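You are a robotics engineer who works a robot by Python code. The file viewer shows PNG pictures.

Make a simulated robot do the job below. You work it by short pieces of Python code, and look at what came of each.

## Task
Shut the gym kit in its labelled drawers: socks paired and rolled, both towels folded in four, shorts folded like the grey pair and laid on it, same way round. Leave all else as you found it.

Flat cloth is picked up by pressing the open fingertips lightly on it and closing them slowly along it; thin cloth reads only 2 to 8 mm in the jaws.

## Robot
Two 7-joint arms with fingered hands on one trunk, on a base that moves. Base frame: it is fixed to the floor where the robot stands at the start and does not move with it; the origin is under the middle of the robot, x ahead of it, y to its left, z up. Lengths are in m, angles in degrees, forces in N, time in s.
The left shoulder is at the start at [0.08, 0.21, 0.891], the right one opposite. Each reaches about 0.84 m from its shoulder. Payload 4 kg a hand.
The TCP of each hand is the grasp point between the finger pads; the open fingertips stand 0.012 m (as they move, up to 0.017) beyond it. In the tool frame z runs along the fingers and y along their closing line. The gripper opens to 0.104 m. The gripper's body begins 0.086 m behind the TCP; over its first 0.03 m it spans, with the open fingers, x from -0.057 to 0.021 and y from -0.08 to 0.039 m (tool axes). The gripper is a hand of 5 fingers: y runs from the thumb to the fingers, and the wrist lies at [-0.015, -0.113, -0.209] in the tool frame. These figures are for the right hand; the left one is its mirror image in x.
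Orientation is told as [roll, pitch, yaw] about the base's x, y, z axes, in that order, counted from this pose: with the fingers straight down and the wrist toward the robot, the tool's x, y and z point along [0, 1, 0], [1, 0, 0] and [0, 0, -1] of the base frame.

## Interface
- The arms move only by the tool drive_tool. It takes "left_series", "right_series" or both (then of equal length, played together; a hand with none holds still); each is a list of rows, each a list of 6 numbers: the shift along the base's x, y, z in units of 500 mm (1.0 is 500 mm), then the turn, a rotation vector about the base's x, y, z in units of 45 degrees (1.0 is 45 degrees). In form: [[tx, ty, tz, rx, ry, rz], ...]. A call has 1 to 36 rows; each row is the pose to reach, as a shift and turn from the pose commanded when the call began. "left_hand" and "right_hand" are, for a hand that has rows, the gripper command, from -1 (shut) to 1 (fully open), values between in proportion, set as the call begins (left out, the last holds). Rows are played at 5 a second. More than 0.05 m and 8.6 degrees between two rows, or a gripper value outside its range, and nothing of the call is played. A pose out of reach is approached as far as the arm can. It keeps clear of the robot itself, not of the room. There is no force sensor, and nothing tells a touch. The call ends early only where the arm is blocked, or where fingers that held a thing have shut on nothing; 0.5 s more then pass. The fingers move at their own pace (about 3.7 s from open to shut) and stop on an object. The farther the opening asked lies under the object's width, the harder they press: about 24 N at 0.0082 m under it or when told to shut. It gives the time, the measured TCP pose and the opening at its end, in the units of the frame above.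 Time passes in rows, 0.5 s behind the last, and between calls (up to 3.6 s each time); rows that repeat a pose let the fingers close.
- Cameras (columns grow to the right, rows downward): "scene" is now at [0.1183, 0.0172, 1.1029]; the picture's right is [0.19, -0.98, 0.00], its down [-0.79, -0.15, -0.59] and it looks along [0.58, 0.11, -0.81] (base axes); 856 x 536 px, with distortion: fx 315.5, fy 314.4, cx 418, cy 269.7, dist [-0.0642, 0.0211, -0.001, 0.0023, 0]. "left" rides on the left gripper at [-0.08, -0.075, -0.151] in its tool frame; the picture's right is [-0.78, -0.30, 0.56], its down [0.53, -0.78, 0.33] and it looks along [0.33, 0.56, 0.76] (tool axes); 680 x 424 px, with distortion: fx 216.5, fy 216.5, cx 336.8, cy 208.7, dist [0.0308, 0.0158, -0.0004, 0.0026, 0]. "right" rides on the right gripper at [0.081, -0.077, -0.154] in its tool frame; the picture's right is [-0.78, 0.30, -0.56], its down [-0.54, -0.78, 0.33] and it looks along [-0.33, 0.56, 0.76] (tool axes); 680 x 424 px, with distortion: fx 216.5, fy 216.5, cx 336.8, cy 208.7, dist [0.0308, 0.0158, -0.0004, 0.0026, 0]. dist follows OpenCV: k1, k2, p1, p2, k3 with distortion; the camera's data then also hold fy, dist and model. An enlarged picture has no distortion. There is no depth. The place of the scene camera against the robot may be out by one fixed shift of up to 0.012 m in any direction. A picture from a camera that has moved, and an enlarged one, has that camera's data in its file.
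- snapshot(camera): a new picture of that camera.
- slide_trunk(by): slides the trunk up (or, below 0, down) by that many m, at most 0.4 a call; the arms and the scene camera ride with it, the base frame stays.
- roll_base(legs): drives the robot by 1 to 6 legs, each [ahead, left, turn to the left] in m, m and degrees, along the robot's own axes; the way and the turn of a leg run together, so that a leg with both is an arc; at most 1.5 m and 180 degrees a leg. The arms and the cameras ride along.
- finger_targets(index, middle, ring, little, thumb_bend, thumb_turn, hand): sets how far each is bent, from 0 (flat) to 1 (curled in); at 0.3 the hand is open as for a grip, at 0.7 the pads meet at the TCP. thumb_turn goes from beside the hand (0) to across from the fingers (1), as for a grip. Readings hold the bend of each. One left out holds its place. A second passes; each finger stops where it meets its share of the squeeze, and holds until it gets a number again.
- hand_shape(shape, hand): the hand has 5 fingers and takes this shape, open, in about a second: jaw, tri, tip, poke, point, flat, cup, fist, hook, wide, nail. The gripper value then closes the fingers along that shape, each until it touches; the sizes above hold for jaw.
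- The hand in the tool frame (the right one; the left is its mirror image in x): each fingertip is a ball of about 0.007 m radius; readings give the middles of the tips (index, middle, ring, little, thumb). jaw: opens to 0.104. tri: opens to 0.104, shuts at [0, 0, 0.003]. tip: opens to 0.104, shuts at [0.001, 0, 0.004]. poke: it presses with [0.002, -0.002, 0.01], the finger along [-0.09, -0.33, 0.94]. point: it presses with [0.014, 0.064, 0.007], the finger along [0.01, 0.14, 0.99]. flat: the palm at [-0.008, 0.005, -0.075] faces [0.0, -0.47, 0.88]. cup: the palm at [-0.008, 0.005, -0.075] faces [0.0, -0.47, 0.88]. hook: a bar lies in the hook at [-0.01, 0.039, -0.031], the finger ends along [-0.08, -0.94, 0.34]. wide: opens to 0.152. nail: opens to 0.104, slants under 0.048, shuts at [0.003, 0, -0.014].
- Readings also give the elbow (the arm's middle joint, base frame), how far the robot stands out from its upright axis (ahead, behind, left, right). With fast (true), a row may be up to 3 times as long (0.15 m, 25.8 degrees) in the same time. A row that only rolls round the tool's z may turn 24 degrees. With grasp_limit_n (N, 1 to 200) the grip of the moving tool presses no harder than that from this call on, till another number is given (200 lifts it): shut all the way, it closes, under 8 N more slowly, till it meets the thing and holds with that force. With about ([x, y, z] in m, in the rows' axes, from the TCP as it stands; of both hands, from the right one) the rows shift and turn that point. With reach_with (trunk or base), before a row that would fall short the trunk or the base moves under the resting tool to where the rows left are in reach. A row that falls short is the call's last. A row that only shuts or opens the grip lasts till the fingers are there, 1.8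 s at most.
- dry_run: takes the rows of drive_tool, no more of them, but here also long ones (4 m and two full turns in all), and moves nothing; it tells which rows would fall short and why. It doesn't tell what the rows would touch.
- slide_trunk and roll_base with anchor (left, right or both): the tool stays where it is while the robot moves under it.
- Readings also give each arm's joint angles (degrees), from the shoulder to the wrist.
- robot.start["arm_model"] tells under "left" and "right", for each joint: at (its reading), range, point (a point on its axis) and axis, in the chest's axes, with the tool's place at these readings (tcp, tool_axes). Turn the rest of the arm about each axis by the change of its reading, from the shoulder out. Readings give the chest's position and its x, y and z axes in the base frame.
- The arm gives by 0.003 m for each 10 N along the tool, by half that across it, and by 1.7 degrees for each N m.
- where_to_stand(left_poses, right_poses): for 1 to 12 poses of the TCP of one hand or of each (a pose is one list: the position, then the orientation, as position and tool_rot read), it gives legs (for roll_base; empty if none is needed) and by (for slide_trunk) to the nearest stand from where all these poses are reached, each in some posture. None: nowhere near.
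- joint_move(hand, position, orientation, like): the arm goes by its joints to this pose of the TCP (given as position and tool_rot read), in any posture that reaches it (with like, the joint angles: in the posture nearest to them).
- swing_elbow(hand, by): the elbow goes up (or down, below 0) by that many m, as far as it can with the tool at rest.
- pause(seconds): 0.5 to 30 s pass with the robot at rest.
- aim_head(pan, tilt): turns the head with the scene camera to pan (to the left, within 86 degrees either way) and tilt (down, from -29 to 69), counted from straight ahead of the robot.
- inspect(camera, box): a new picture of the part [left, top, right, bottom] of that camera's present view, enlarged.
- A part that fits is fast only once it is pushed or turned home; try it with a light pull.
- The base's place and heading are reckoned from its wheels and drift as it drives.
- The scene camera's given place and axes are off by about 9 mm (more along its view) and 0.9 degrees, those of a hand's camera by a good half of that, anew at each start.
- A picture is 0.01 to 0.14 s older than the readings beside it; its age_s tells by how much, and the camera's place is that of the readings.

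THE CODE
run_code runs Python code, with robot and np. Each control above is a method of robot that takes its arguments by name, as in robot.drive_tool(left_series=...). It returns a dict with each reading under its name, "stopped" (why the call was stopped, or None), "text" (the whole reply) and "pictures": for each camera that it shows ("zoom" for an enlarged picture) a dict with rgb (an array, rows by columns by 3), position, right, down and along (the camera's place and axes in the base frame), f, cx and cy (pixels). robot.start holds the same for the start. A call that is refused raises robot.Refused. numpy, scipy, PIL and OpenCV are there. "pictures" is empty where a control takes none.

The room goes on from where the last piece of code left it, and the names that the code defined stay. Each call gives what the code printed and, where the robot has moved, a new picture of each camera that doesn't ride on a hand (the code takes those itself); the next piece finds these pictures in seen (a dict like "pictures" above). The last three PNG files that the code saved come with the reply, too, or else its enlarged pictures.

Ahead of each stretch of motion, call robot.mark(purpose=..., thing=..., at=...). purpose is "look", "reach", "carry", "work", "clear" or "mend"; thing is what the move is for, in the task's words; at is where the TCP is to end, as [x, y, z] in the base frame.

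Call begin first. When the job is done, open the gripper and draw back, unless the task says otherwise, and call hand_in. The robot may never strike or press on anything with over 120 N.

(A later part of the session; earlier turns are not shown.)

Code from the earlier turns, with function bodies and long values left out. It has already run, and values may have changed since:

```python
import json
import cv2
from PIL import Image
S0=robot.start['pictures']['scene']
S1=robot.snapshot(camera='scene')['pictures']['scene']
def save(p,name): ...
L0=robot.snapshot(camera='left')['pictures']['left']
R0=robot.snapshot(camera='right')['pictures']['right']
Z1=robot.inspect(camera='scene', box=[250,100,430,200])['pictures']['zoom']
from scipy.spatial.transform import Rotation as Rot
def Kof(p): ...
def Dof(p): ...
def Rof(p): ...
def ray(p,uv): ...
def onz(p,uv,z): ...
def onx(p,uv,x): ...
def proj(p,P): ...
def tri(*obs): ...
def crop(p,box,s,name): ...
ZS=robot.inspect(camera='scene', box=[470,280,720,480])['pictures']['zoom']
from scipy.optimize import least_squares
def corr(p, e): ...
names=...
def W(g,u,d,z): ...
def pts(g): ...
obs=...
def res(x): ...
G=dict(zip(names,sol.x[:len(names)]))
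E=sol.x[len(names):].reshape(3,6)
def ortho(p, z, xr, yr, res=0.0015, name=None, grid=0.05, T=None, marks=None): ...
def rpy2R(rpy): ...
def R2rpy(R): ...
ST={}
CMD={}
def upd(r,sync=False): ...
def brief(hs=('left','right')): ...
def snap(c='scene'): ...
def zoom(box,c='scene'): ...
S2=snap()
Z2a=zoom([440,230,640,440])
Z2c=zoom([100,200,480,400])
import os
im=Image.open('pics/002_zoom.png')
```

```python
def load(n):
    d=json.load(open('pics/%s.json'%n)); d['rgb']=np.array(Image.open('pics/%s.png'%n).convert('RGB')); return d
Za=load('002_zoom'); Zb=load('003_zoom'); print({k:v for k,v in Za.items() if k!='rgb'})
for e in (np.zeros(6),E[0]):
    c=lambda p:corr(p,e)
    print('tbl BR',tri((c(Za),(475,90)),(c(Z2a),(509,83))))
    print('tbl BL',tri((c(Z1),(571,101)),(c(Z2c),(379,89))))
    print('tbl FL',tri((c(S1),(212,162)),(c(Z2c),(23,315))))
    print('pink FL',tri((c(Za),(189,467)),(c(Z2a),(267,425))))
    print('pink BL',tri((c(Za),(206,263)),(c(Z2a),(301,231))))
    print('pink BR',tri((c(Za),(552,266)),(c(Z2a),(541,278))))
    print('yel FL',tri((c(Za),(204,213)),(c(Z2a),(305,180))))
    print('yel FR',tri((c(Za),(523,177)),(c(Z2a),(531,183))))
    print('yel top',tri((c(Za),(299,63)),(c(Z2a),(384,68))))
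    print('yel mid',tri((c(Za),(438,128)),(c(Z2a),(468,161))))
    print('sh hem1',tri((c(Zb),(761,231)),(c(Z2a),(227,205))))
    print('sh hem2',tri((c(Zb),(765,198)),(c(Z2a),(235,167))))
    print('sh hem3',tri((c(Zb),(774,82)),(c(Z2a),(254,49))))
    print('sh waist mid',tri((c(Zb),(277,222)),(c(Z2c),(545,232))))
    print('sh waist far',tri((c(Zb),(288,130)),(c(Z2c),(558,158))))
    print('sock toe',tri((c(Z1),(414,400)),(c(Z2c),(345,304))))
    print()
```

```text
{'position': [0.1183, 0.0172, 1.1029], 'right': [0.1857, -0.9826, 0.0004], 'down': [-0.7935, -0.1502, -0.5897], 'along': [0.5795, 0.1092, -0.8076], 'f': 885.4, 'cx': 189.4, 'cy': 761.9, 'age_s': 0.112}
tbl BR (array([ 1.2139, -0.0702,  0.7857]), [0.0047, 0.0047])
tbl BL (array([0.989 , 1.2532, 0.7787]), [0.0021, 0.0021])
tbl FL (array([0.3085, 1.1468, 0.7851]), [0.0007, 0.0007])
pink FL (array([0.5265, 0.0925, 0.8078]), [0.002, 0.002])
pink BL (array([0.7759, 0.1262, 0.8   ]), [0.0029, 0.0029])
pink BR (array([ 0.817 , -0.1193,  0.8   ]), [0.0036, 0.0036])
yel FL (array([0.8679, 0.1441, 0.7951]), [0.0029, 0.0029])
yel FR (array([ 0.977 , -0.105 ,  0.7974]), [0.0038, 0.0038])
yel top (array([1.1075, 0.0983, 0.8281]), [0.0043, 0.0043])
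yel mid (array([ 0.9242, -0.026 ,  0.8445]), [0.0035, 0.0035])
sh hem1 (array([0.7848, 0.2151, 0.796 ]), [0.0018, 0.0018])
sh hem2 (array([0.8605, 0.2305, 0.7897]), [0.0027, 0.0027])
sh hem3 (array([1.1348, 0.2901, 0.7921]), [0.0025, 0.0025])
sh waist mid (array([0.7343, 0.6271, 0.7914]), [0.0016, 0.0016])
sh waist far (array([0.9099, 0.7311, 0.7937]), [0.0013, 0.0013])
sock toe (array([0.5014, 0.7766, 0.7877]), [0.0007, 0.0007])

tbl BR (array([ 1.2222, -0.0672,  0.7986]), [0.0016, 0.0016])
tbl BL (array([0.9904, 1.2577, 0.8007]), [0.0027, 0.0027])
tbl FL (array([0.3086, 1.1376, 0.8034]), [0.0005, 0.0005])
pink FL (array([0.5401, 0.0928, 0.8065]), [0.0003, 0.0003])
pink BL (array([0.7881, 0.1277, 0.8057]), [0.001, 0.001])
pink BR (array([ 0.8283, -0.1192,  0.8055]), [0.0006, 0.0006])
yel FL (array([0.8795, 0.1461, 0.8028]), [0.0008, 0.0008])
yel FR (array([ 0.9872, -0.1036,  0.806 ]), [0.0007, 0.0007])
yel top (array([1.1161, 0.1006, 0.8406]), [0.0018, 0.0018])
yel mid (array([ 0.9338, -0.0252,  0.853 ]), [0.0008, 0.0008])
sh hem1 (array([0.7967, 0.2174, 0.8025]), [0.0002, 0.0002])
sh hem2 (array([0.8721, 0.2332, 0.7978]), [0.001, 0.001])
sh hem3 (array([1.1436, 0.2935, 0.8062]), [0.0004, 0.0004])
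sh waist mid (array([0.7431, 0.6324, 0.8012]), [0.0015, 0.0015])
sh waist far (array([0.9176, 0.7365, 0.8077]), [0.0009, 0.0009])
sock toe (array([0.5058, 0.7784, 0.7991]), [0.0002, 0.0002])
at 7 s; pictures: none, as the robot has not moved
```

```python
Zd=load('004_zoom')
free={'pFL':[(Za,(189,467)),(Z2a,(267,425)),(ZS,(474,50))],'pBL':[(Za,(206,263)),(Z2a,(301,231))],'pBR':[(Za,(552,266)),(Z2a,(541,278))],
'yFL':[(Za,(204,213)),(Z2a,(305,180))],'yFR':[(Za,(523,177)),(Z2a,(531,183))],'s1':[(Zb,(761,231)),(Z2a,(227,205))],'s2':[(Zb,(765,198)),(Z2a,(235,167))],
's3':[(Zb,(774,82)),(Z2a,(254,49))],'sw':[(Zb,(277,222)),(Z2c,(545,232))],'sf':[(Zb,(288,130)),(Z2c,(558,158))],'toe':[(Z1,(414,400)),(Z2c,(345,304))]}
fk=list(free)
names2=names+['tw','tdep']
def pts2(g):
    P=pts(g)
    P['tBR']=W(g,-g['tu'],g['tdep']-g['td'],g['tz']);P['tBL']=W(g,g['tw']-g['tu'],g['tdep']-g['td'],g['tz']);P['tFL']=W(g,g['tw']-g['tu'],-g['td'],g['tz'])
    return P
obs2=obs+[('s',Za,'tBR',(475,90)),('s',Z2a,'tBR',(509,83)),('s',Z1,'tBL',(571,101)),('s',Z2c,'tBL',(379,89)),('s',S1,'tFL',(212,162)),('s',Z2c,'tFL',(23,315)),
('s',Zd,'tc',(778,35)),('s',Zd,'l1TL',(209,73)),('s',Zd,'l1TR',(486,76)),('s',Zd,'l1BL',(216,107)),('s',Zd,'l1BR',(480,110)),('s',Zd,'l2TL',(239,214)),('s',Zd,'l2TR',(460,218)),('s',Zd,'gR',(600,198)),('s',Zd,'fL',(208,428)),('s',Zd,'fR',(498,433)),('s',Zd,'bL',(143,288))]
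def res2(x):
    n=len(names2); g=dict(zip(names2,x[:n])); E=x[n:n+18].reshape(3,6); F=x[n+18:].reshape(-1,3); P=pts2(g); out=[]
    for c,p,nm,uv in obs2:
        q=corr(p,E['slr'.index(c)]); out+=list((proj(q,P[nm])[0]-uv)/p['f']/0.002)
    for k,X in zip(fk,F):
        for p,uv in free[k]: out+=list((proj(corr(p,E[0]),X)[0]-uv)/p['f']/0.002)
        out.append((X[2]-g['tz']-0.006)/0.004)
    out+=list(E[0,:3]/np.array([0.006,0.006,0.009]))+list(E[0,3:]/np.radians(0.6))
    for i in (1,2): out+=list(E[i,:3]/np.array([0.003,0.003,0.005]))+list(E[i,3:]/np.radians(0.35))
    return np.array(out)
x0=np.r_[[G[k] for k in names],1.35,0.7,E.ravel(),np.concatenate([tri(*[(corr(p,E[0]),uv) for p,uv in free[k]])[0] for k in fk])]
sol=least_squares(res2,x0,loss='soft_l1')
n=len(names2); G=dict(zip(names2,map(float,sol.x[:n]))); E=sol.x[n:n+18].reshape(3,6)
print({k:round(v,4) for k,v in G.items()}, np.degrees(G['th'])); print(E[:,:3],np.degrees(E[:,3:]))
print(dict(zip(fk,sol.x[n+18:].reshape(-1,3).round(3).tolist())))
rr=res2(sol.x)
for i,o in enumerate(obs2):
    if np.abs(rr[2*i:2*i+2]).max()>1.5: print(o[0],o[2],rr[2*i:2*i+2])
cov=np.linalg.inv(sol.jac.T@sol.jac); print(dict(zip(names2,np.sqrt(np.diag(cov))[:n].round(4))))
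```

```text
{'x0': 0.513, 'y0': 0.0884, 'th': 0.1638, 'l1u': 0.0997, 'l1zt': 0.7346, 'l1zb': 0.7012, 'l2u': 0.0993, 'l2zt': 0.5667, 'l2zb': 0.5339, 'h1z': 0.6642, 'h2z': 0.495, 'hu': 0.08, 'hd': 0.0354, 'fw': 0.2156, 'zg': 0.5995, 'zb': 0.4345, 'tu': 0.2692, 'td': 0.0277, 'tz': 0.7974, 'cu': 0.2158, 'cd': 0.018, 'tw': 1.3488, 'tdep': 0.6939} 9.382466204158304
[[ 0.0102  0.0032 -0.0013]
 [ 0.0031 -0.0007 -0.02  ]
 [-0.0002  0.0046 -0.0014]] [[ 0.7998 -0.5334  0.1078]
 [-0.1394  0.0106 -0.0486]
 [ 0.6271 -0.0604 -0.0833]]
{'pFL': [0.539, 0.091, 0.804], 'pBL': [0.785, 0.126, 0.804], 'pBR': [0.825, -0.121, 0.804], 'yFL': [0.874, 0.143, 0.803], 'yFR': [0.983, -0.106, 0.804], 's1': [0.792, 0.214, 0.802], 's2': [0.864, 0.23, 0.799], 's3': [1.14, 0.291, 0.805], 'sw': [0.738, 0.628, 0.803], 'sf': [0.916, 0.735, 0.807], 'toe': [0.503, 0.773, 0.8]}
s c1L [-0.9172 -1.8261]
l h2L [-1.7279 -0.0566]
l h2R [-2.2437 -0.9902]
l c2L [-2.7638  1.5257]
l c2R [-0.1305  1.72  ]
r l2TR [ 0.5746 -1.6105]
r h1R [ 2.1647 -0.3378]
r h2L [ 0.6118 -3.1754]
r h2R [-0.7991  1.7864]
r c2L [5.1923 0.8676]
s l1BR [-0.2008  1.6624]
s fL [-1.5006 -0.8269]
l bL [1.606  0.9304]
s fL [ 2.3724 -0.2618]
s fR [-1.9111  0.8038]
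{'x0': np.float64(0.0039), 'y0': np.float64(0.0022), 'th': np.float64(0.0034), 'l1u': np.float64(0.0008), 'l1zt': np.float64(0.0034), 'l1zb': np.float64(0.0035), 'l2u': np.float64(0.0008), 'l2zt': np.float64(0.0043), 'l2zb': np.float64(0.0045), 'h1z': np.float64(0.0037), 'h2z': np.float64(0.0048), 'hu': np.float64(0.0007), 'hd': np.float64(0.0005), 'fw': np.float64(0.0018), 'zg': np.float64(0.0043), 'zb': np.float64(0.0053), 'tu': np.float64(0.0017), 'td': np.float64(0.0037), 'tz': np.float64(0.0038), 'cu': np.float64(0.0015), 'cd': np.float64(0.003), 'tw': np.float64(0.0052), 'tdep': np.float64(0.0033)}
at 7 s; pictures: none, as the robot has not moved
```

```python
AM=robot.start['arm_model']
def fk_chest(h,q):
    m=AM[h]; Tm=np.eye(4); Ps=[]
    for i in range(7):
        a=np.array(m['axis'][i]);a/=np.linalg.norm(a);p=np.array(m['point'][i])
        Ps.append(Tm[:3,:3]@p+Tm[:3,3])
        R=Rot.from_rotvec(a*np.radians(q[i]-m['at'][i])).as_matrix();A=np.eye(4);A[:3,:3]=R;A[:3,3]=p-R@p
        Tm=Tm@A
    return Tm[:3,:3]@np.array(m['tcp'])+Tm[:3,3], Tm[:3,:3]@np.array(m['tool_axes']).T, np.array(Ps)
TF=dict(o=np.array([G['x0'],G['y0'],0.]),th=G['th'])
def Rz(a): return Rot.from_euler('z',a).as_matrix()
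def T2B(P): return np.array(P,float)@Rz(TF['th']).T+TF['o']
def B2T(P): return (np.array(P,float)-TF['o'])@Rz(TF['th'])
def RT2B(R): return Rz(TF['th'])@R
def RB2T(R): return Rz(-TF['th'])@R
def baseT():
    x,y,hd=ST['robot x, y, heading']; p=B2T([x,y,0]); return np.array([p[0],p[1],hd-np.degrees(TF['th'])])
def leg_to(d,u,hd=0,frm=None):
    b=baseT() if frm is None else frm
    dv=Rz(-np.radians(b[2]))[:2,:2]@(np.array([d,u])-b[:2]); w=np.radians(hd-b[2])
    V=np.eye(2) if abs(w)<1e-6 else np.array([[np.sin(w),-(1-np.cos(w))],[1-np.cos(w),np.sin(w)]])/w
    al=np.linalg.solve(V,dv); return [float(al[0]),float(al[1]),float(np.degrees(w))]
def C(p,c='scene'): return corr(p,E[{'scene':0,'left':1,'right':2}[c]])
print(baseT(), leg_to(-0.6,0.32))
# base outline from 2 cameras
print('base front corner',tri((C(S0),(395,433)),(C(R0,'right'),(78,342))), tri((C(S0),(482,449)),(C(R0,'right'),(190,366))), tri((C(S0),(395,433)),(C(L0,'left'),(521,320))))
for uv in [(395,433),(482,449),(320,487),(535,530),(305,535)]: print(onz(C(S0),uv,0.25).round(3))
# shelf
for uv in [(676,130),(131,109),(621,107),(612,150)]:
    o,d=ray(C(S2),uv); oT=B2T(o); dT=d@Rz(TF['th'])
    print(uv,[ (oT+dT*(dd-oT[0])/dT[0]).round(3) for dd in (0.35,0.42,0.68)])
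ortho(C(S2),0.803,(-0.1,0.75),(-0.35,1.15),res=0.00125,name='o2.png',T=T2B);
```

```text
[-0.5172  0.0002 -9.2825] [-0.10854494431343982, 0.3123902351022369, 9.282466204158304]
base front corner (array([0.2534, 0.0996, 0.1331]), [0.0079, 0.0079]) (array([ 0.2573, -0.1117,  0.145 ]), [0.0211, 0.0211]) (array([0.252 , 0.1027, 0.1606]), [0.0023, 0.0023])
[0.238 0.095 0.25 ]
[ 0.242 -0.118  0.25 ]
[0.092 0.237 0.25 ]
[ 0.106 -0.241  0.25 ]
[0.003 0.238 0.25 ]
(676, 130) [array([ 0.35 , -0.284,  1.312]), array([ 0.42 , -0.312,  1.3  ]), array([ 0.68 , -0.417,  1.258])]
(131, 109) [array([0.35 , 1.126, 1.312]), array([0.42 , 1.232, 1.301]), array([0.68 , 1.627, 1.258])]
(621, 107) [array([ 0.35 , -0.177,  1.346]), array([ 0.42 , -0.195,  1.338]), array([ 0.68 , -0.261,  1.308])]
(612, 150) [array([ 0.35 , -0.185,  1.267]), array([ 0.42 , -0.204,  1.251]), array([ 0.68 , -0.273,  1.193])]
at 7 s; pictures: o2.png
```

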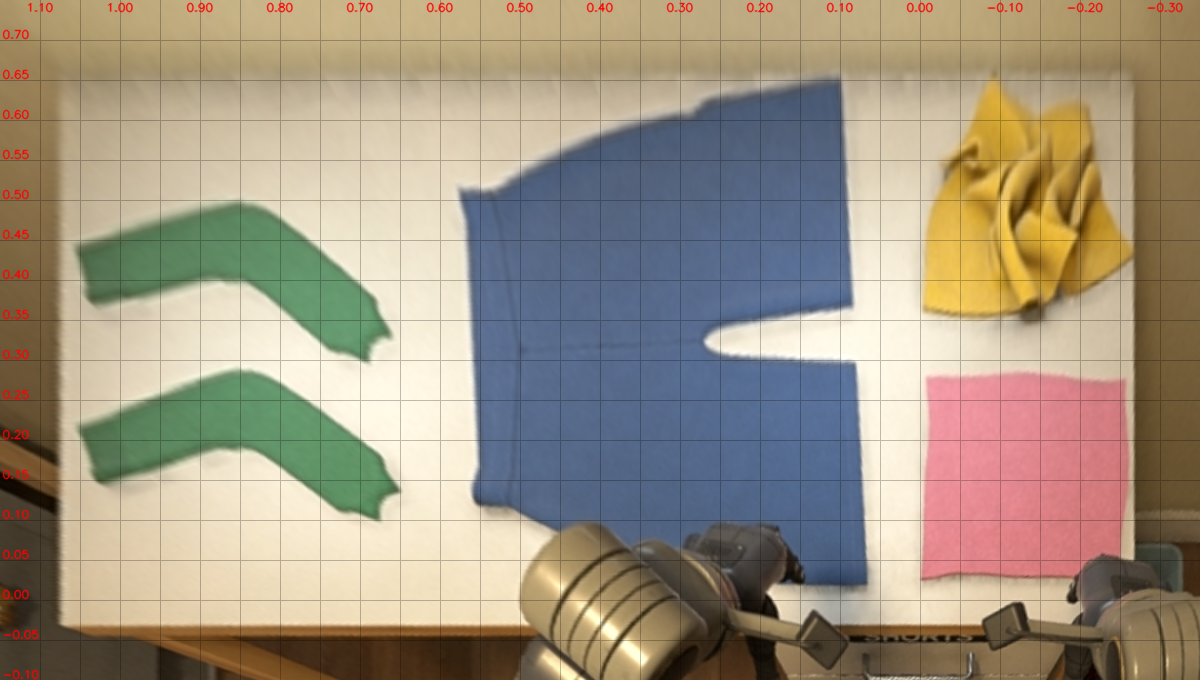

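```python
from scipy.interpolate import PchipInterpolator
from scipy.spatial.transform import Slerp
def RT(r=0,p=0,y=0): return rpy2R([r,p,y])     # orientation in the table frame
def cur(h): return B2T(CMD[h][0]),RB2T(CMD[h][1])
def meas(h): return B2T(ST[h+'_position']),RB2T(rpy2R(ST[h+'_tool_rot']))
def ang(A,B): return np.degrees(Rot.from_matrix(A@B.T).magnitude())
def plan(wps,step=0.04,astep=7.5,smooth=True,ease=True):
    # wps: {hand:[(pos,R or None[,step]),...]} in the table frame, same count for both hands
    hs=list(wps); n=len(wps[hs[0]]); P={};Rs={}
    for h in hs:
        p,R=cur(h); P[h]=[p];Rs[h]=[R]
        for w in wps[h]:
            P[h].append(P[h][-1] if w[0] is None else np.array(w[0],float)); Rs[h].append(Rs[h][-1] if w[1] is None else w[1])
    cost=[]
    for k in range(n):
        c=0.3
        for h in hs:
            st=wps[h][k][2] if len(wps[h][k])>2 else step
            c=max(c,np.linalg.norm(P[h][k+1]-P[h][k])/st,ang(Rs[h][k+1],Rs[h][k])/astep)
        cost.append(c)
    s=np.r_[0,np.cumsum(cost)]; N=max(1,int(np.ceil(s[-1]))+(1 if ease and s[-1]>3 else 0))
    while True:
        w=np.ones(N)
        if ease and N>3: w[0]=w[-1]=0.55
        ss=np.clip(np.cumsum(w)/w.sum()*s[-1],0,s[-1]); out={};ok=True
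        for h in hs:
            pp=PchipInterpolator(s,np.array(P[h]))(ss) if smooth and n>1 else np.array([np.interp(ss,s,np.array(P[h])[:,i]) for i in range(3)]).T
            rr=Slerp(s,Rot.from_matrix(Rs[h]))(ss).as_matrix(); out[h]=list(zip(pp,rr))
            a=[(P[h][0],Rs[h][0])]+out[h]
            for i in range(N):
                if np.linalg.norm(a[i+1][0]-a[i][0])>0.049 or ang(a[i+1][1],a[i][1])>8.4: ok=False
        if ok: return out
        N+=1
def rows(h,poses):
    p0,R0=CMD[h]; return [list(map(float,np.r_[(T2B(p)-p0)/0.5,Rot.from_matrix(RT2B(R)@R0.T).as_rotvec(degrees=True)/45])) for p,R in poses]
def dry(pl):
    n=len(next(iter(pl.values()))); idx=list(range(n)) if n<=36 else list(np.linspace(0,n-1,36).round().astype(int))
    r=robot.dry_run(**{h+'_series':rows(h,[v[i] for i in idx]) for h,v in pl.items()}); print(n,'rows:',r['text']); return r
def grip(w): return float(np.clip(w/0.104*2-1,-1,1))
LAST={}
def play(pl,lh=None,rh=None,quiet=False,**kw):
    n=len(next(iter(pl.values()))); k=int(np.ceil(n/36)); cuts=np.linspace(0,n,k+1).round().astype(int)
    for a,b in zip(cuts[:-1],cuts[1:]):
        args={h+'_series':rows(h,v[a:b]) for h,v in pl.items()}
        if a==0:
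            if lh is not None: args['left_hand']=grip(lh)
            if rh is not None: args['right_hand']=grip(rh)
        r=upd(robot.drive_tool(**args,**kw)); LAST.update(r.get('pictures',{}))
        if r['stopped']:
            print('STOPPED',r['stopped']); upd(r,True); brief(pl.keys()); return False
        for h,v in pl.items(): CMD[h]=(T2B(v[b-1][0]),RT2B(v[b-1][1]))
    if not quiet: show(pl.keys())
    return True
def show(hs=('left','right')):
    for h in hs:
        p,R=meas(h); c,Rc=cur(h)
        print(h,'t',ST['t'],'T',p.round(4),R2rpy(R).round(1),'err mm',((p-c)*1000).round(1),'w',ST[h+'_gripper_width'],'q',ST[h+'_joint angles'],'elbowT',B2T(ST[h+'_elbow']).round(3),'chest z',ST['chest position'][2])
def hold(hs,n): return {h:[cur(h)]*n for h in hs}
def cat(*pls): return {h:sum([list(p[h]) for p in pls],[]) for h in pls[0]}
def mark(purpose,thing,at): robot.mark(purpose=purpose,thing=thing,at=[round(float(v),3) for v in T2B(at)])
mark('reach','SHORTS drawer',[-0.17,0.24,0.92])
upd(robot.roll_base(legs=[leg_to(-0.59,0.32)]),True)
upd(robot.aim_head(pan=-18,tilt=52),True); brief(); print(baseT())
S3=snap()
```

```text
t 10.8 stopped None base [-0.1219, 0.3, 9.4] chest [-0.1224, 0.302, 1.1909]
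  left [0.2107, 0.5673, 0.9474] [-0.1, 0.2, 9.6] w 0.1037 q [73.1, 43.2, -82.2, 136.9, 30.0, -99.3, 38.2] elbow [-0.074, 0.725, 0.97]
  right [0.3033, 0.2941, 0.9166] [-0.1, 0.1, 9.7] w 0.1037 q [-20.3, 15.5, -7.7, 120.8, -14.9, -102.4, 20.7] elbow [0.044, 0.135, 0.897]
[-0.5919  0.3123  0.0175]
at 11 s; pictures: scene
```

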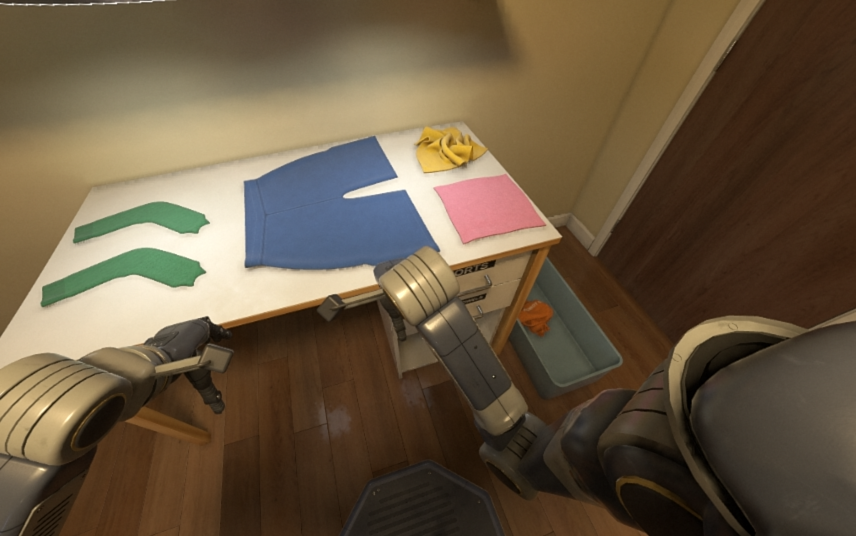

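```python
from scipy.ndimage import map_coordinates
TZ=G['tz']; DF=-G['td']; UR=-G['tu']; UL=G['tw']-G['tu']; DB=G['tdep']-G['td']
def edgepts(p,verbose=False):
    img=np.asarray(p['rgb']).astype(float); b=img[...,2]; H,Wd=b.shape; out=[]
    segs=[('F',np.array([DF,u,TZ]),np.array([-1.,0,0])) for u in np.arange(UR+0.02,UL-0.02,0.02)]
    segs+=[('R',np.array([d,UR,TZ]),np.array([0,-1.,0])) for d in np.arange(0,DB-0.03,0.015)]
    segs+=[('L',np.array([d,UL,TZ]),np.array([0,1.,0])) for d in np.arange(0,DB-0.03,0.015)]
    ts=np.arange(-0.03,0.0301,0.0005)
    for nm,P,nv in segs:
        PB=T2B(P+ts[:,None]*nv); Q=(PB-p['position'])@Rof(p).T
        if Q[:,2].min()<0.05 or (np.hypot(Q[:,0],Q[:,1])/Q[:,2]).max()>1.9: continue
        uv=proj(p,PB)
        if uv[:,0].min()<2 or uv[:,1].min()<2 or uv[:,0].max()>Wd-3 or uv[:,1].max()>H-3: continue
        v=map_coordinates(b,[uv[:,1],uv[:,0]],order=1)
        k=8; g=v[:-k]-v[k:]; i=int(np.argmax(g))
        if g[i]<40 or i<4 or i>len(g)-5: continue
        hi=v[max(0,i-3):i+1].max(); lo=v[i+k:i+k+4].min()
        rgb=[map_coordinates(img[...,c],[uv[max(i-2,0):i+1,1],uv[max(i-2,0):i+1,0]],order=1).mean() for c in range(3)]
        if min(rgb)<120 or min(rgb)/max(rgb)<0.7: continue
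        seg=v[i:i+k+1]; mid=(hi+lo)/2; j=np.argmax(seg<mid)
        if j==0: continue
        t=ts[i+j-1]+0.0005*(seg[j-1]-mid)/(seg[j-1]-seg[j])
        out.append((nm,P+t*nv))
    return out
def reloc(ps,apply=True):
    if isinstance(ps,dict): ps=[ps]
    e=sum([edgepts(C(p)) for p in ps],[])
    def f(x):
        o=[]
        for nm,P in e:
            q=Rz(-x[2])@(P-np.array([x[0],x[1],0])); o.append(q[0]-DF if nm=='F' else q[1]-(UR if nm=='R' else UL))
        return np.r_[np.array(o)/0.001,x[0]/0.05,x[1]/0.05,x[2]/0.05]
    s=least_squares(f,np.zeros(3),loss='cauchy'); r=f(s.x)[:-3]
    print('reloc shift mm',(s.x[:2]*1000).round(1),'deg',np.degrees(s.x[2]).round(2),{k:(sum(1 for n,_ in e if n==k),round(float(np.median([ri for ri,(n,_) in zip(r,e) if n==k] or [0])),1)) for k in 'FRL'},'mad',np.median(np.abs(r)).round(2))
    if apply:
        TF['o']=T2B([s.x[0],s.x[1],0]); TF['th']+=s.x[2]
for p in (S0,S1,S2): reloc(p,False)
reloc(S3); reloc(S3,False)
ortho(C(S3),0.803,(-0.1,0.75),(-0.35,1.15),res=0.00125,name='o3.png',T=T2B)
H1=np.array([-G['hd'],0.012,G['h1z']]); Rh=RT(0,-55,0)
pl=plan({'right':[([-0.17,0.10,0.80],RT(0,-30,0)),(H1-0.07*Rh[:,2],Rh),(H1,Rh),(H1+[-0.38,0,0],Rh)]}); dry(pl);
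```

```text
reloc shift mm [ 1.4 -1. ] deg 0.11 {'F': (42, 0.0), 'R': (36, -0.0), 'L': (0, 0.0)} mad 0.19
reloc shift mm [ 1.1 -1.5] deg 0.12 {'F': (48, 0.0), 'R': (22, 0.0), 'L': (0, 0.0)} mad 0.12
reloc shift mm [ 0.4 -0.4] deg 0.08 {'F': (38, -0.0), 'R': (34, -0.1), 'L': (12, 5.1)} mad 0.34
reloc shift mm [ 1.6 -0.9] deg 0.12 {'F': (32, 0.1), 'R': (24, -0.4), 'L': (22, 2.7)} mad 0.61
reloc shift mm [-0.1 -0.2] deg -0.02 {'F': (31, 0.0), 'R': (24, -0.4), 'L': (22, 3.0)} mad 0.79
38 rows: every row is in reach
right fingertips at the last pose, as now bent (base frame): [[0.136, 0.042, 0.711], [0.14, 0.026, 0.711], [0.14, 0.008, 0.713], [0.126, -0.009, 0.722], [0.07, 0.025, 0.615]]
at 11 s; pictures: scene, o3.png
```

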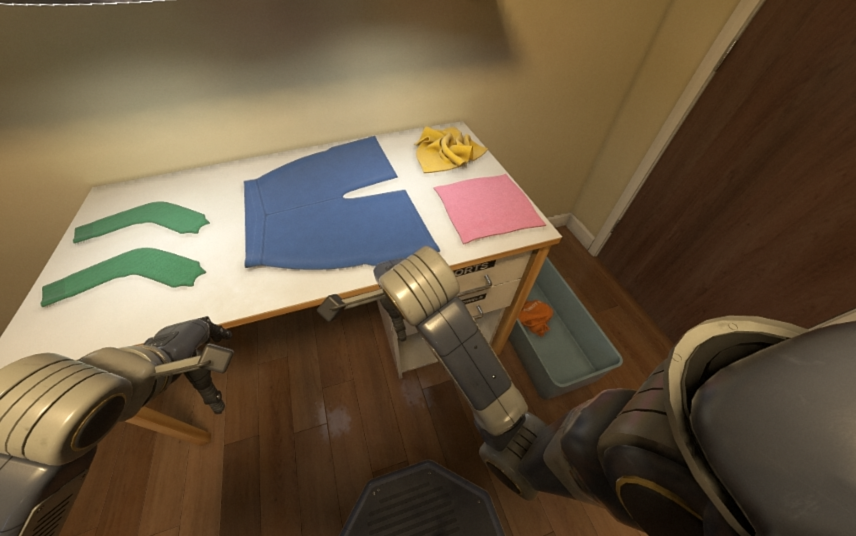

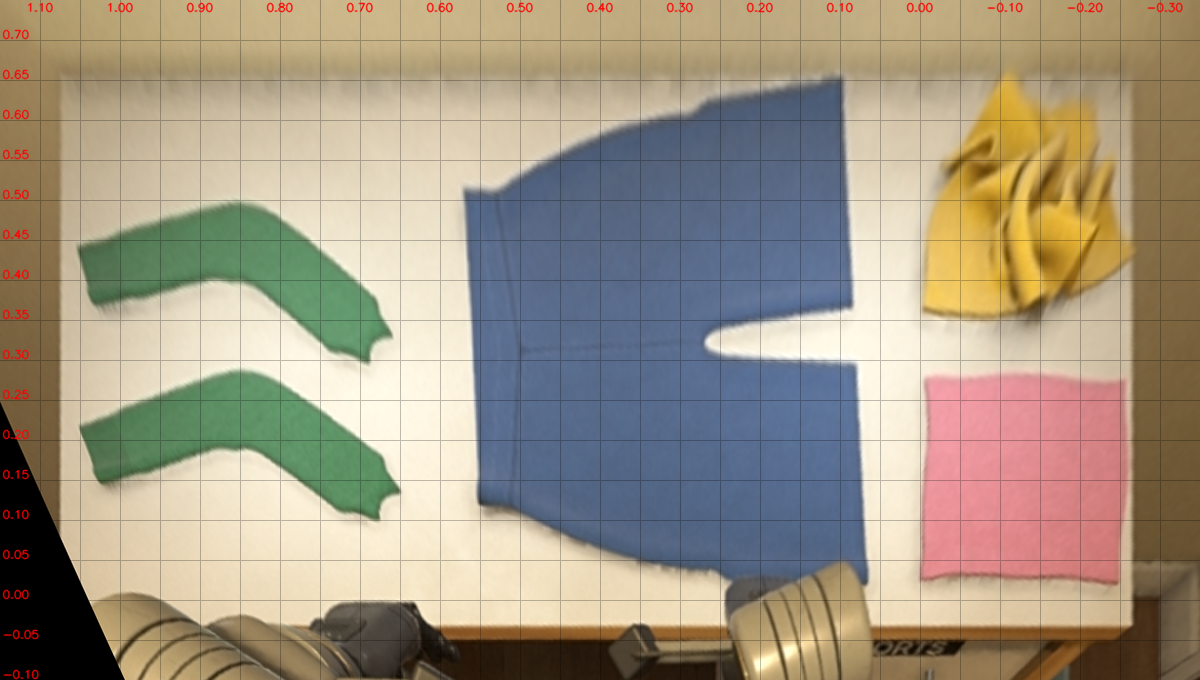

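```python
mark('reach','SHORTS drawer handle',H1)
pl=plan({'right':[([-0.16,0.09,0.79],RT(0,-32,0)),(H1-0.045*Rh[:,2],Rh)]})
play(pl,rh=0.044)
R1=snap('right')
def overlay(p,pts,name,s=2):
    im=cv2.resize(np.asarray(p['rgb']),None,fx=s,fy=s,interpolation=cv2.INTER_CUBIC)
    for uv in proj(p,pts): cv2.circle(im,(int(round((uv[0]+.5)*s-.5)),int(round((uv[1]+.5)*s-.5))),3,(255,0,0),-1)
    Image.fromarray(im).save(name)
def tips(h):
    return np.array(ST[h+'_position'])+np.array(ST[h+'_fingertips'])@rpy2R(ST[h+'_tool_rot']).T
hp=[[-G['hd'],u,G['h1z']] for u in np.linspace(-0.075,0.075,7)]+[[0,s*G['hu'],G['h1z']] for s in(1,-1)]+[[0,s*G['l1u'],z] for s in (1,-1) for z in (G['l1zt'],G['l1zb'])]
overlay(C(R1,'right'),np.r_[T2B(hp),tips('right')],'ov.png')
print(B2T(tips('right')))
```

```text
right t 14.1 T [-0.0731  0.0117  0.6904] [  0.3 -54.9  -0.1] err mm [-0.8 -0.3  0.4] w 0.0441 q [-77.6, -9.0, 87.2, 50.1, -13.1, 44.6, 19.1] elbowT [-0.545  0.063  0.895] chest z 1.191
[[-0.0532  0.0177  0.7121]
 [-0.0545  0.0005  0.712 ]
 [-0.0565 -0.0152  0.7135]
 [-0.0643 -0.032   0.7232]
 [-0.0875  0.0114  0.6642]]
at 14 s; pictures: scene, ov.png
```

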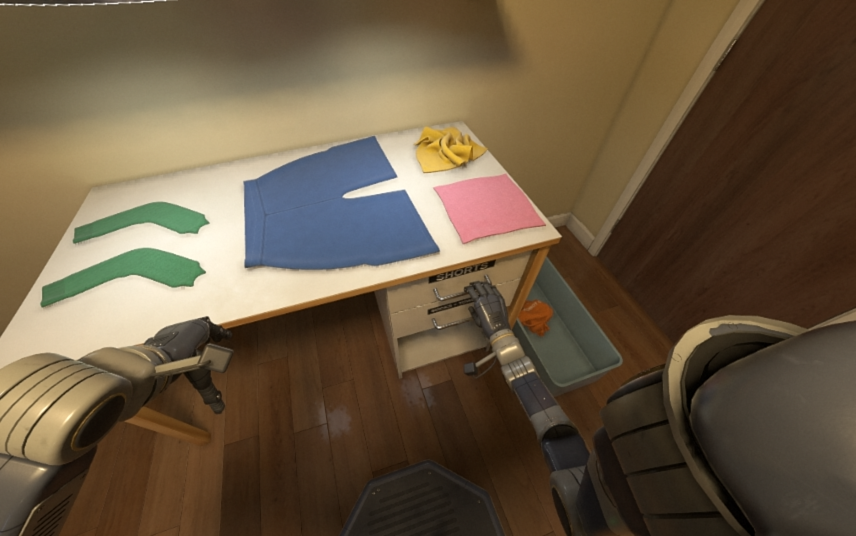

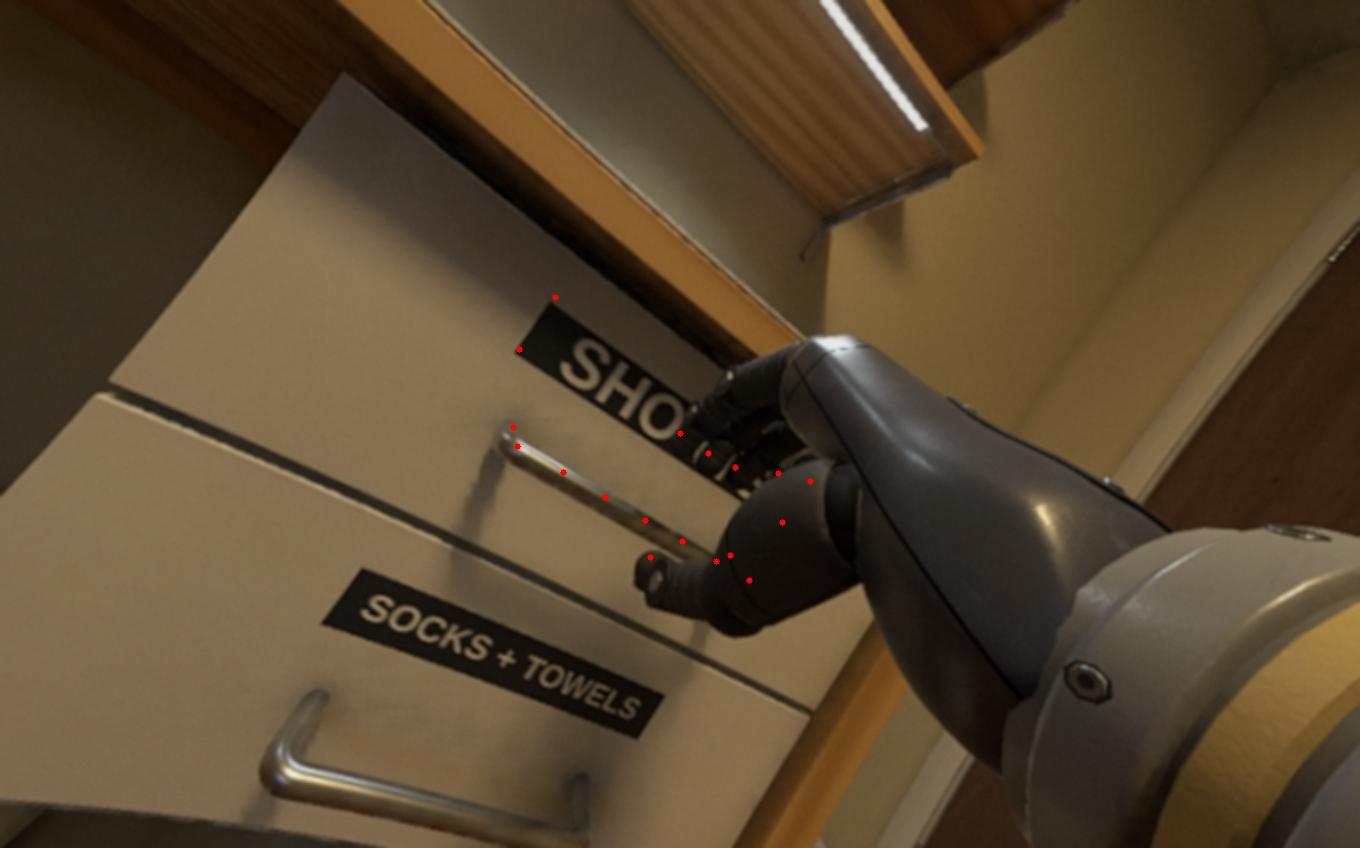

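```python
Hg=H1+[0.004,0,-0.005]
play(plan({'right':[(Hg,Rh)]},step=0.02))
play(hold(['right'],2),rh=0.0)
print(B2T(tips('right')), ST['right_bend'])
R2=snap('right'); overlay(C(R2,'right'),np.r_[T2B(hp),tips('right')],'ov.png')
```

```text
right t 15.0 T [-0.0503  0.0112  0.673 ] [  0.4 -54.9  -0.1] err mm [-19.   -0.8  13.8] w 0.0441 q [-106.6, -17.1, 95.9, 39.5, 14.0, 48.4, 7.7] elbowT [-0.509  0.018  0.904] chest z 1.1911
right t 17.5 T [-0.0505  0.0113  0.6731] [  0.3 -54.9  -0.1] err mm [-19.2  -0.7  13.9] w 0.0 q [-106.4, -17.1, 95.8, 39.6, 13.9, 48.4, 7.7] elbowT [-0.509  0.018  0.904] chest z 1.1909
[[-0.0439  0.0161  0.6738]
 [-0.0448 -0.0001  0.6747]
 [-0.0473 -0.0152  0.6758]
 [-0.0571 -0.0313  0.6846]
 [-0.0508  0.0104  0.6674]] [0.69, 0.71, 0.71, 0.71, 0.7, 1.0]
at 18 s; pictures: scene, ov.png
```

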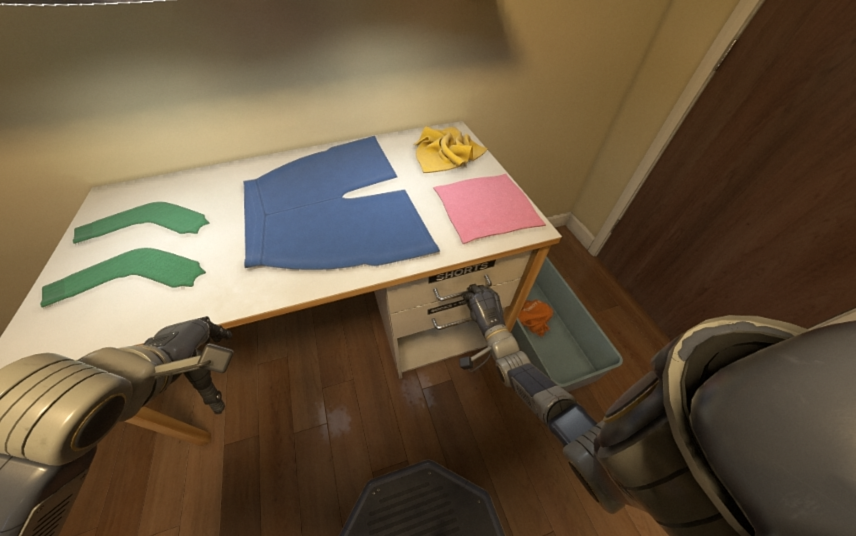

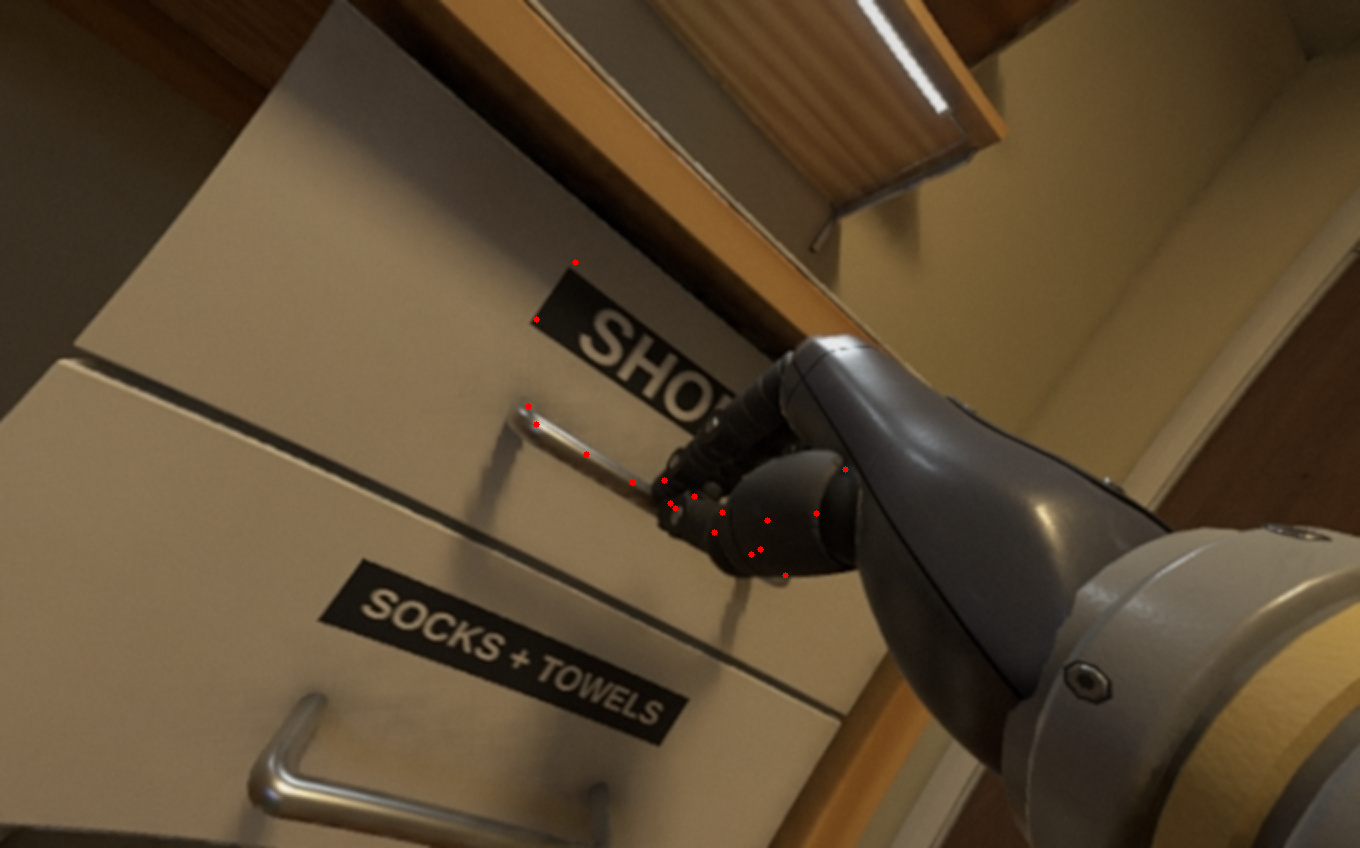

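```python
print(open('printed.txt').read()[-200:] if False else '')
upd({},True)
pl=plan({'right':[(Hg,Rh)]},step=0.02); dry(pl)
for pit in (-45,-40):
    pl=plan({'right':[(Hg,RT(0,pit,0))]},step=0.02); dry(pl)
```

```text
2 rows: right hand would fall short: row 1, 2 (row 1: joint 1 at its end (1 is at the shoulder); short by 0.011 m and 0.0 degrees; another posture of the arm reaches the last pose; with reach_with the robot looks for a place from which the rows are in reach)
right fingertips at the last pose, as now bent (base frame): [[0.486, 0.101, 0.659], [0.49, 0.085, 0.661], [0.489, 0.068, 0.662], [0.482, 0.051, 0.671], [0.481, 0.093, 0.653]]
2 rows: right hand would fall short: row 2 (row 2: joint 1 at its end (1 is at the shoulder); short by 0.008 m and 3.0 degrees; another posture of the arm reaches the last pose; with reach_with the robot looks for a place from which the rows are in reach)
right fingertips at the last pose, as now bent (base frame): [[0.486, 0.101, 0.658], [0.49, 0.085, 0.66], [0.49, 0.068, 0.661], [0.485, 0.051, 0.672], [0.48, 0.093, 0.653]]
2 rows: every row is in reach
right fingertips at the last pose, as now bent (base frame): [[0.486, 0.101, 0.658], [0.49, 0.085, 0.659], [0.49, 0.069, 0.661], [0.486, 0.052, 0.672], [0.479, 0.093, 0.653]]
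at 18 s; pictures: scene
```

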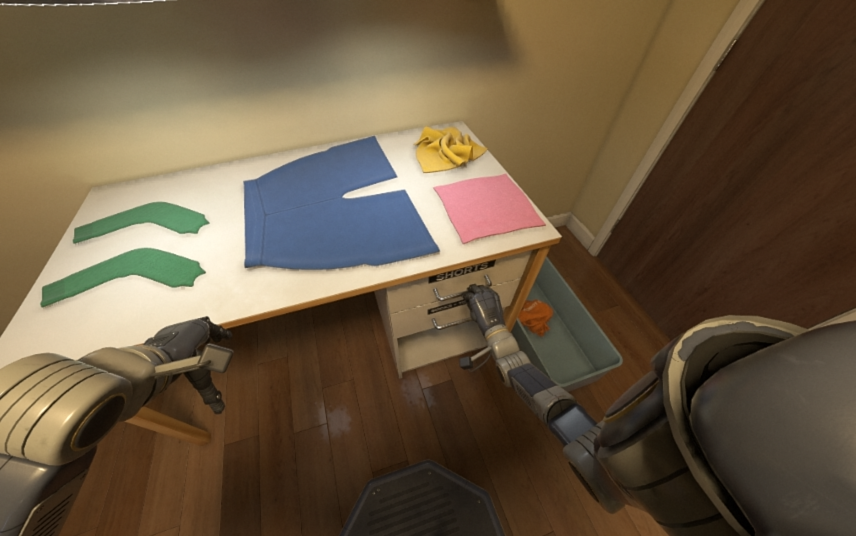

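```python
def play(pl,lh=None,rh=None,quiet=False,check=True,**kw):
    n=len(next(iter(pl.values()))); k=int(np.ceil(n/36)); cuts=np.linspace(0,n,k+1).round().astype(int)
    for a,b in zip(cuts[:-1],cuts[1:]):
        args={h+'_series':rows(h,v[a:b]) for h,v in pl.items()}
        if check and 'reach_with' not in kw:
            t=robot.dry_run(**args)['text']
            if 'fall short' in t: print('DRY:',t); raise RuntimeError('would fall short')
        if a==0:
            if lh is not None: args['left_hand']=grip(lh)
            if rh is not None: args['right_hand']=grip(rh)
        r=upd(robot.drive_tool(**args,**kw)); LAST.update(r.get('pictures',{})); LAST['text']=r['text']
        extra=[l for l in r['text'].split('\n') if l and not any(l.startswith(s) for s in ('t:','left_','right_','trunk travel','robot x','stands out','chest ','head pan'))]
        if extra: print('MSG',extra)
        if r['stopped'] or 'short' in r['text']:
            print('STOPPED',r['stopped']); show(pl.keys()); upd(r,True); raise RuntimeError('stopped')
        for h,v in pl.items(): CMD[h]=(T2B(v[b-1][0]),RT2B(v[b-1][1]))
    if not quiet: show(pl.keys())
    return True
Rh=RT(0,-40,0)
mark('mend','SHORTS drawer handle',Hg)
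p0=cur('right')[0]
pl=plan({'right':[(p0+[0,0,0.002],Rh,0.001),(Hg,Rh,0.008)]},astep=3.5,smooth=False,ease=False)
dry(cat(pl,{'right':[(Hg+[-x,0,0],Rh) for x in np.arange(0.03,0.39,0.03)]}))
play(pl,rh=0.036)
print(B2T(tips('right')))
```

```text
20 rows: every row is in reach
right fingertips at the last pose, as now bent (base frame): [[0.13, 0.042, 0.658], [0.135, 0.025, 0.659], [0.135, 0.009, 0.661], [0.131, -0.008, 0.672], [0.124, 0.034, 0.653]]
MSG ["right joints allow a turn about the tool's z of: [10.0, -20.0]"]
right t 19.6 T [-0.0308  0.0119  0.6594] [ -0.2 -40.    0.3] err mm [ 0.6 -0.1  0.2] w 0.0364 q [-105.3, -19.0, 95.4, 50.3, 12.0, 23.0, 9.4] elbowT [-0.508  0.008  0.907] chest z 1.1909
[[-0.0089  0.018   0.6729]
 [-0.0089  0.001   0.6715]
 [-0.0106 -0.0146  0.6758]
 [-0.017  -0.0309  0.6861]
 [-0.0484  0.0112  0.6409]]
at 20 s; pictures: scene
```

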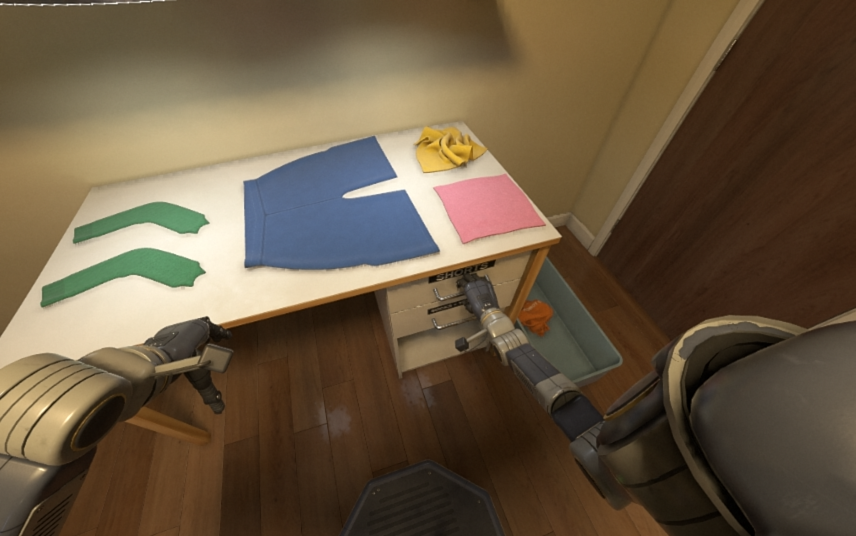

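```python
play(hold(['right'],1),rh=0.0)
print(B2T(tips('right')), ST['right_bend'])
if ST['right_gripper_width']>0.005:
    mark('work','SHORTS drawer',Hg+[-0.26,0,0])
    play(plan({'right':[(Hg+[-0.26,0,0],Rh)]},step=0.025))
R2=snap('right'); save(R2,'r.png')
```

```text
MSG ["right joints allow a turn about the tool's z of: [10.0, -20.0]"]
right t 21.9 T [-0.031   0.0114  0.6575] [ -1.1 -39.9   0.9] err mm [ 0.3 -0.6 -1.7] w 0.0021 q [-105.4, -18.7, 95.8, 50.1, 11.8, 23.0, 8.5] elbowT [-0.508  0.009  0.906] chest z 1.1909
[[-0.0241  0.0195  0.6595]
 [-0.0251  0.0019  0.6583]
 [-0.0226 -0.0153  0.665 ]
 [-0.0308 -0.0319  0.6736]
 [-0.0337  0.0126  0.6527]] [0.7, 0.71, 0.68, 0.69, 0.7, 1.0]
at 22 s; pictures: scene, r.png
```

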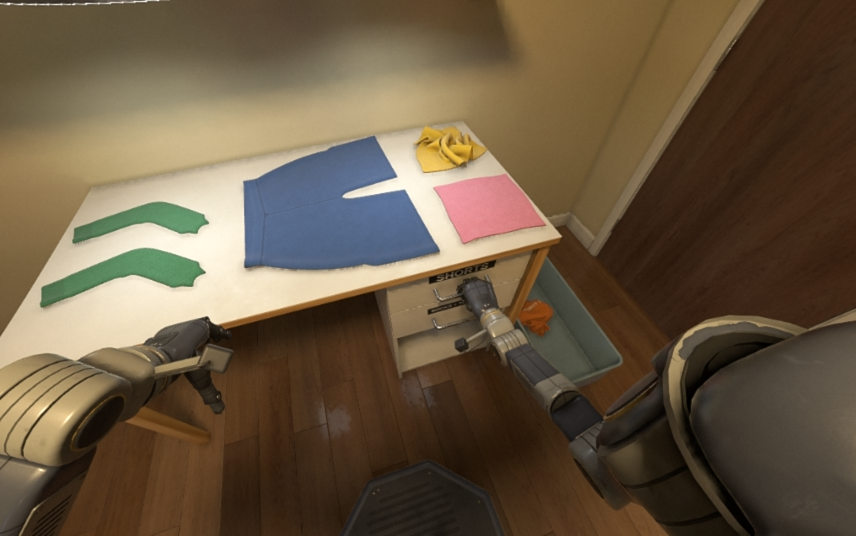

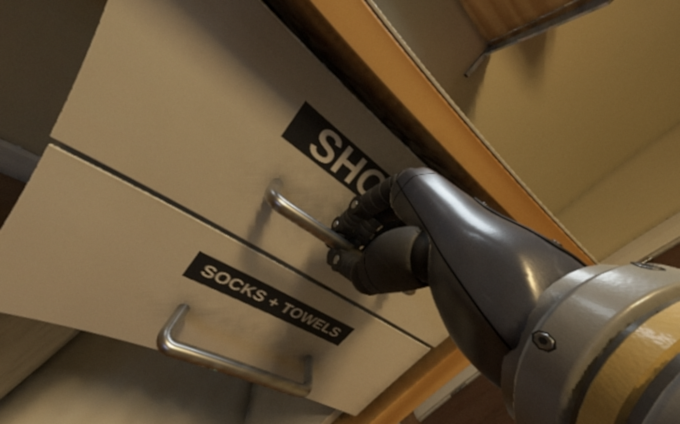

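```python
mark('work','SHORTS drawer',Hg+[-0.28,0,0])
play(plan({'right':[(Hg+[-0.28,0,0],Rh)]},step=0.025))
R2=snap('right'); save(R2,'r.png')
S4=snap(); Z=zoom([330,230,630,460])
```

```text
MSG ["right joints allow a turn about the tool's z of: [60.0, -210.0]"]
right t 25.0 T [-0.311   0.0103  0.6577] [ -0.5 -40.1   0.2] err mm [ 0.4 -1.7 -1.5] w 0.0013 q [-26.5, -43.3, 19.0, 72.8, 13.5, 44.1, 5.4] elbowT [-0.713  0.013  0.986] chest z 1.1909
at 25 s; pictures: scene, r.png
```

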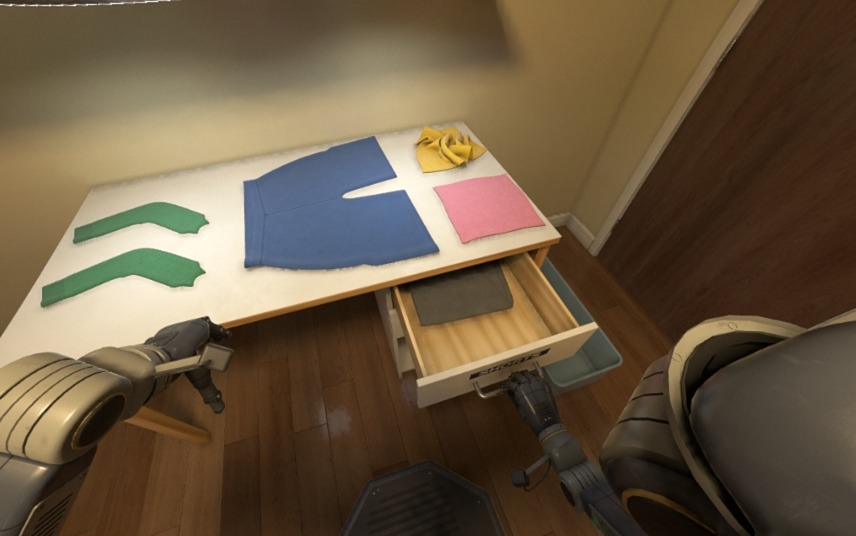

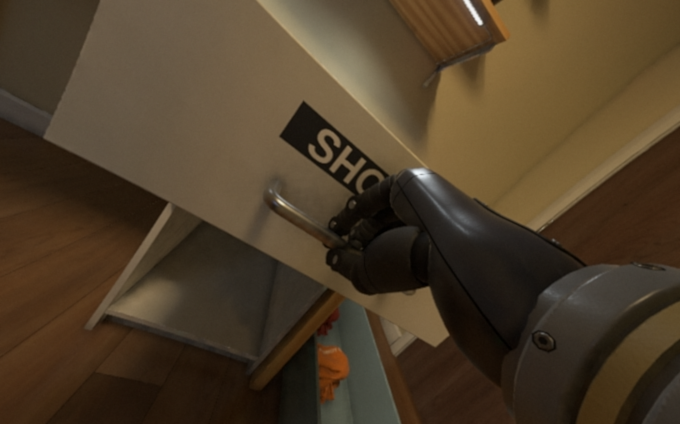

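```python
save(Z,'z.png')
ortho(C(Z),0.63,(-0.35,0.25),(-0.3,0.3),res=0.00075,name='o.png',T=T2B);
pl=plan({'right':[(Hg+[-0.42,0,0],Rh)]},step=0.02); dry(pl);
```

```text
8 rows: every row is in reach
right fingertips at the last pose, as now bent (base frame): [[0.071, 0.037, 0.66], [0.075, 0.015, 0.66], [0.079, 0.0, 0.666], [0.073, -0.015, 0.676], [0.064, 0.027, 0.654]]
at 25 s; pictures: scene, z.png, o.png
```

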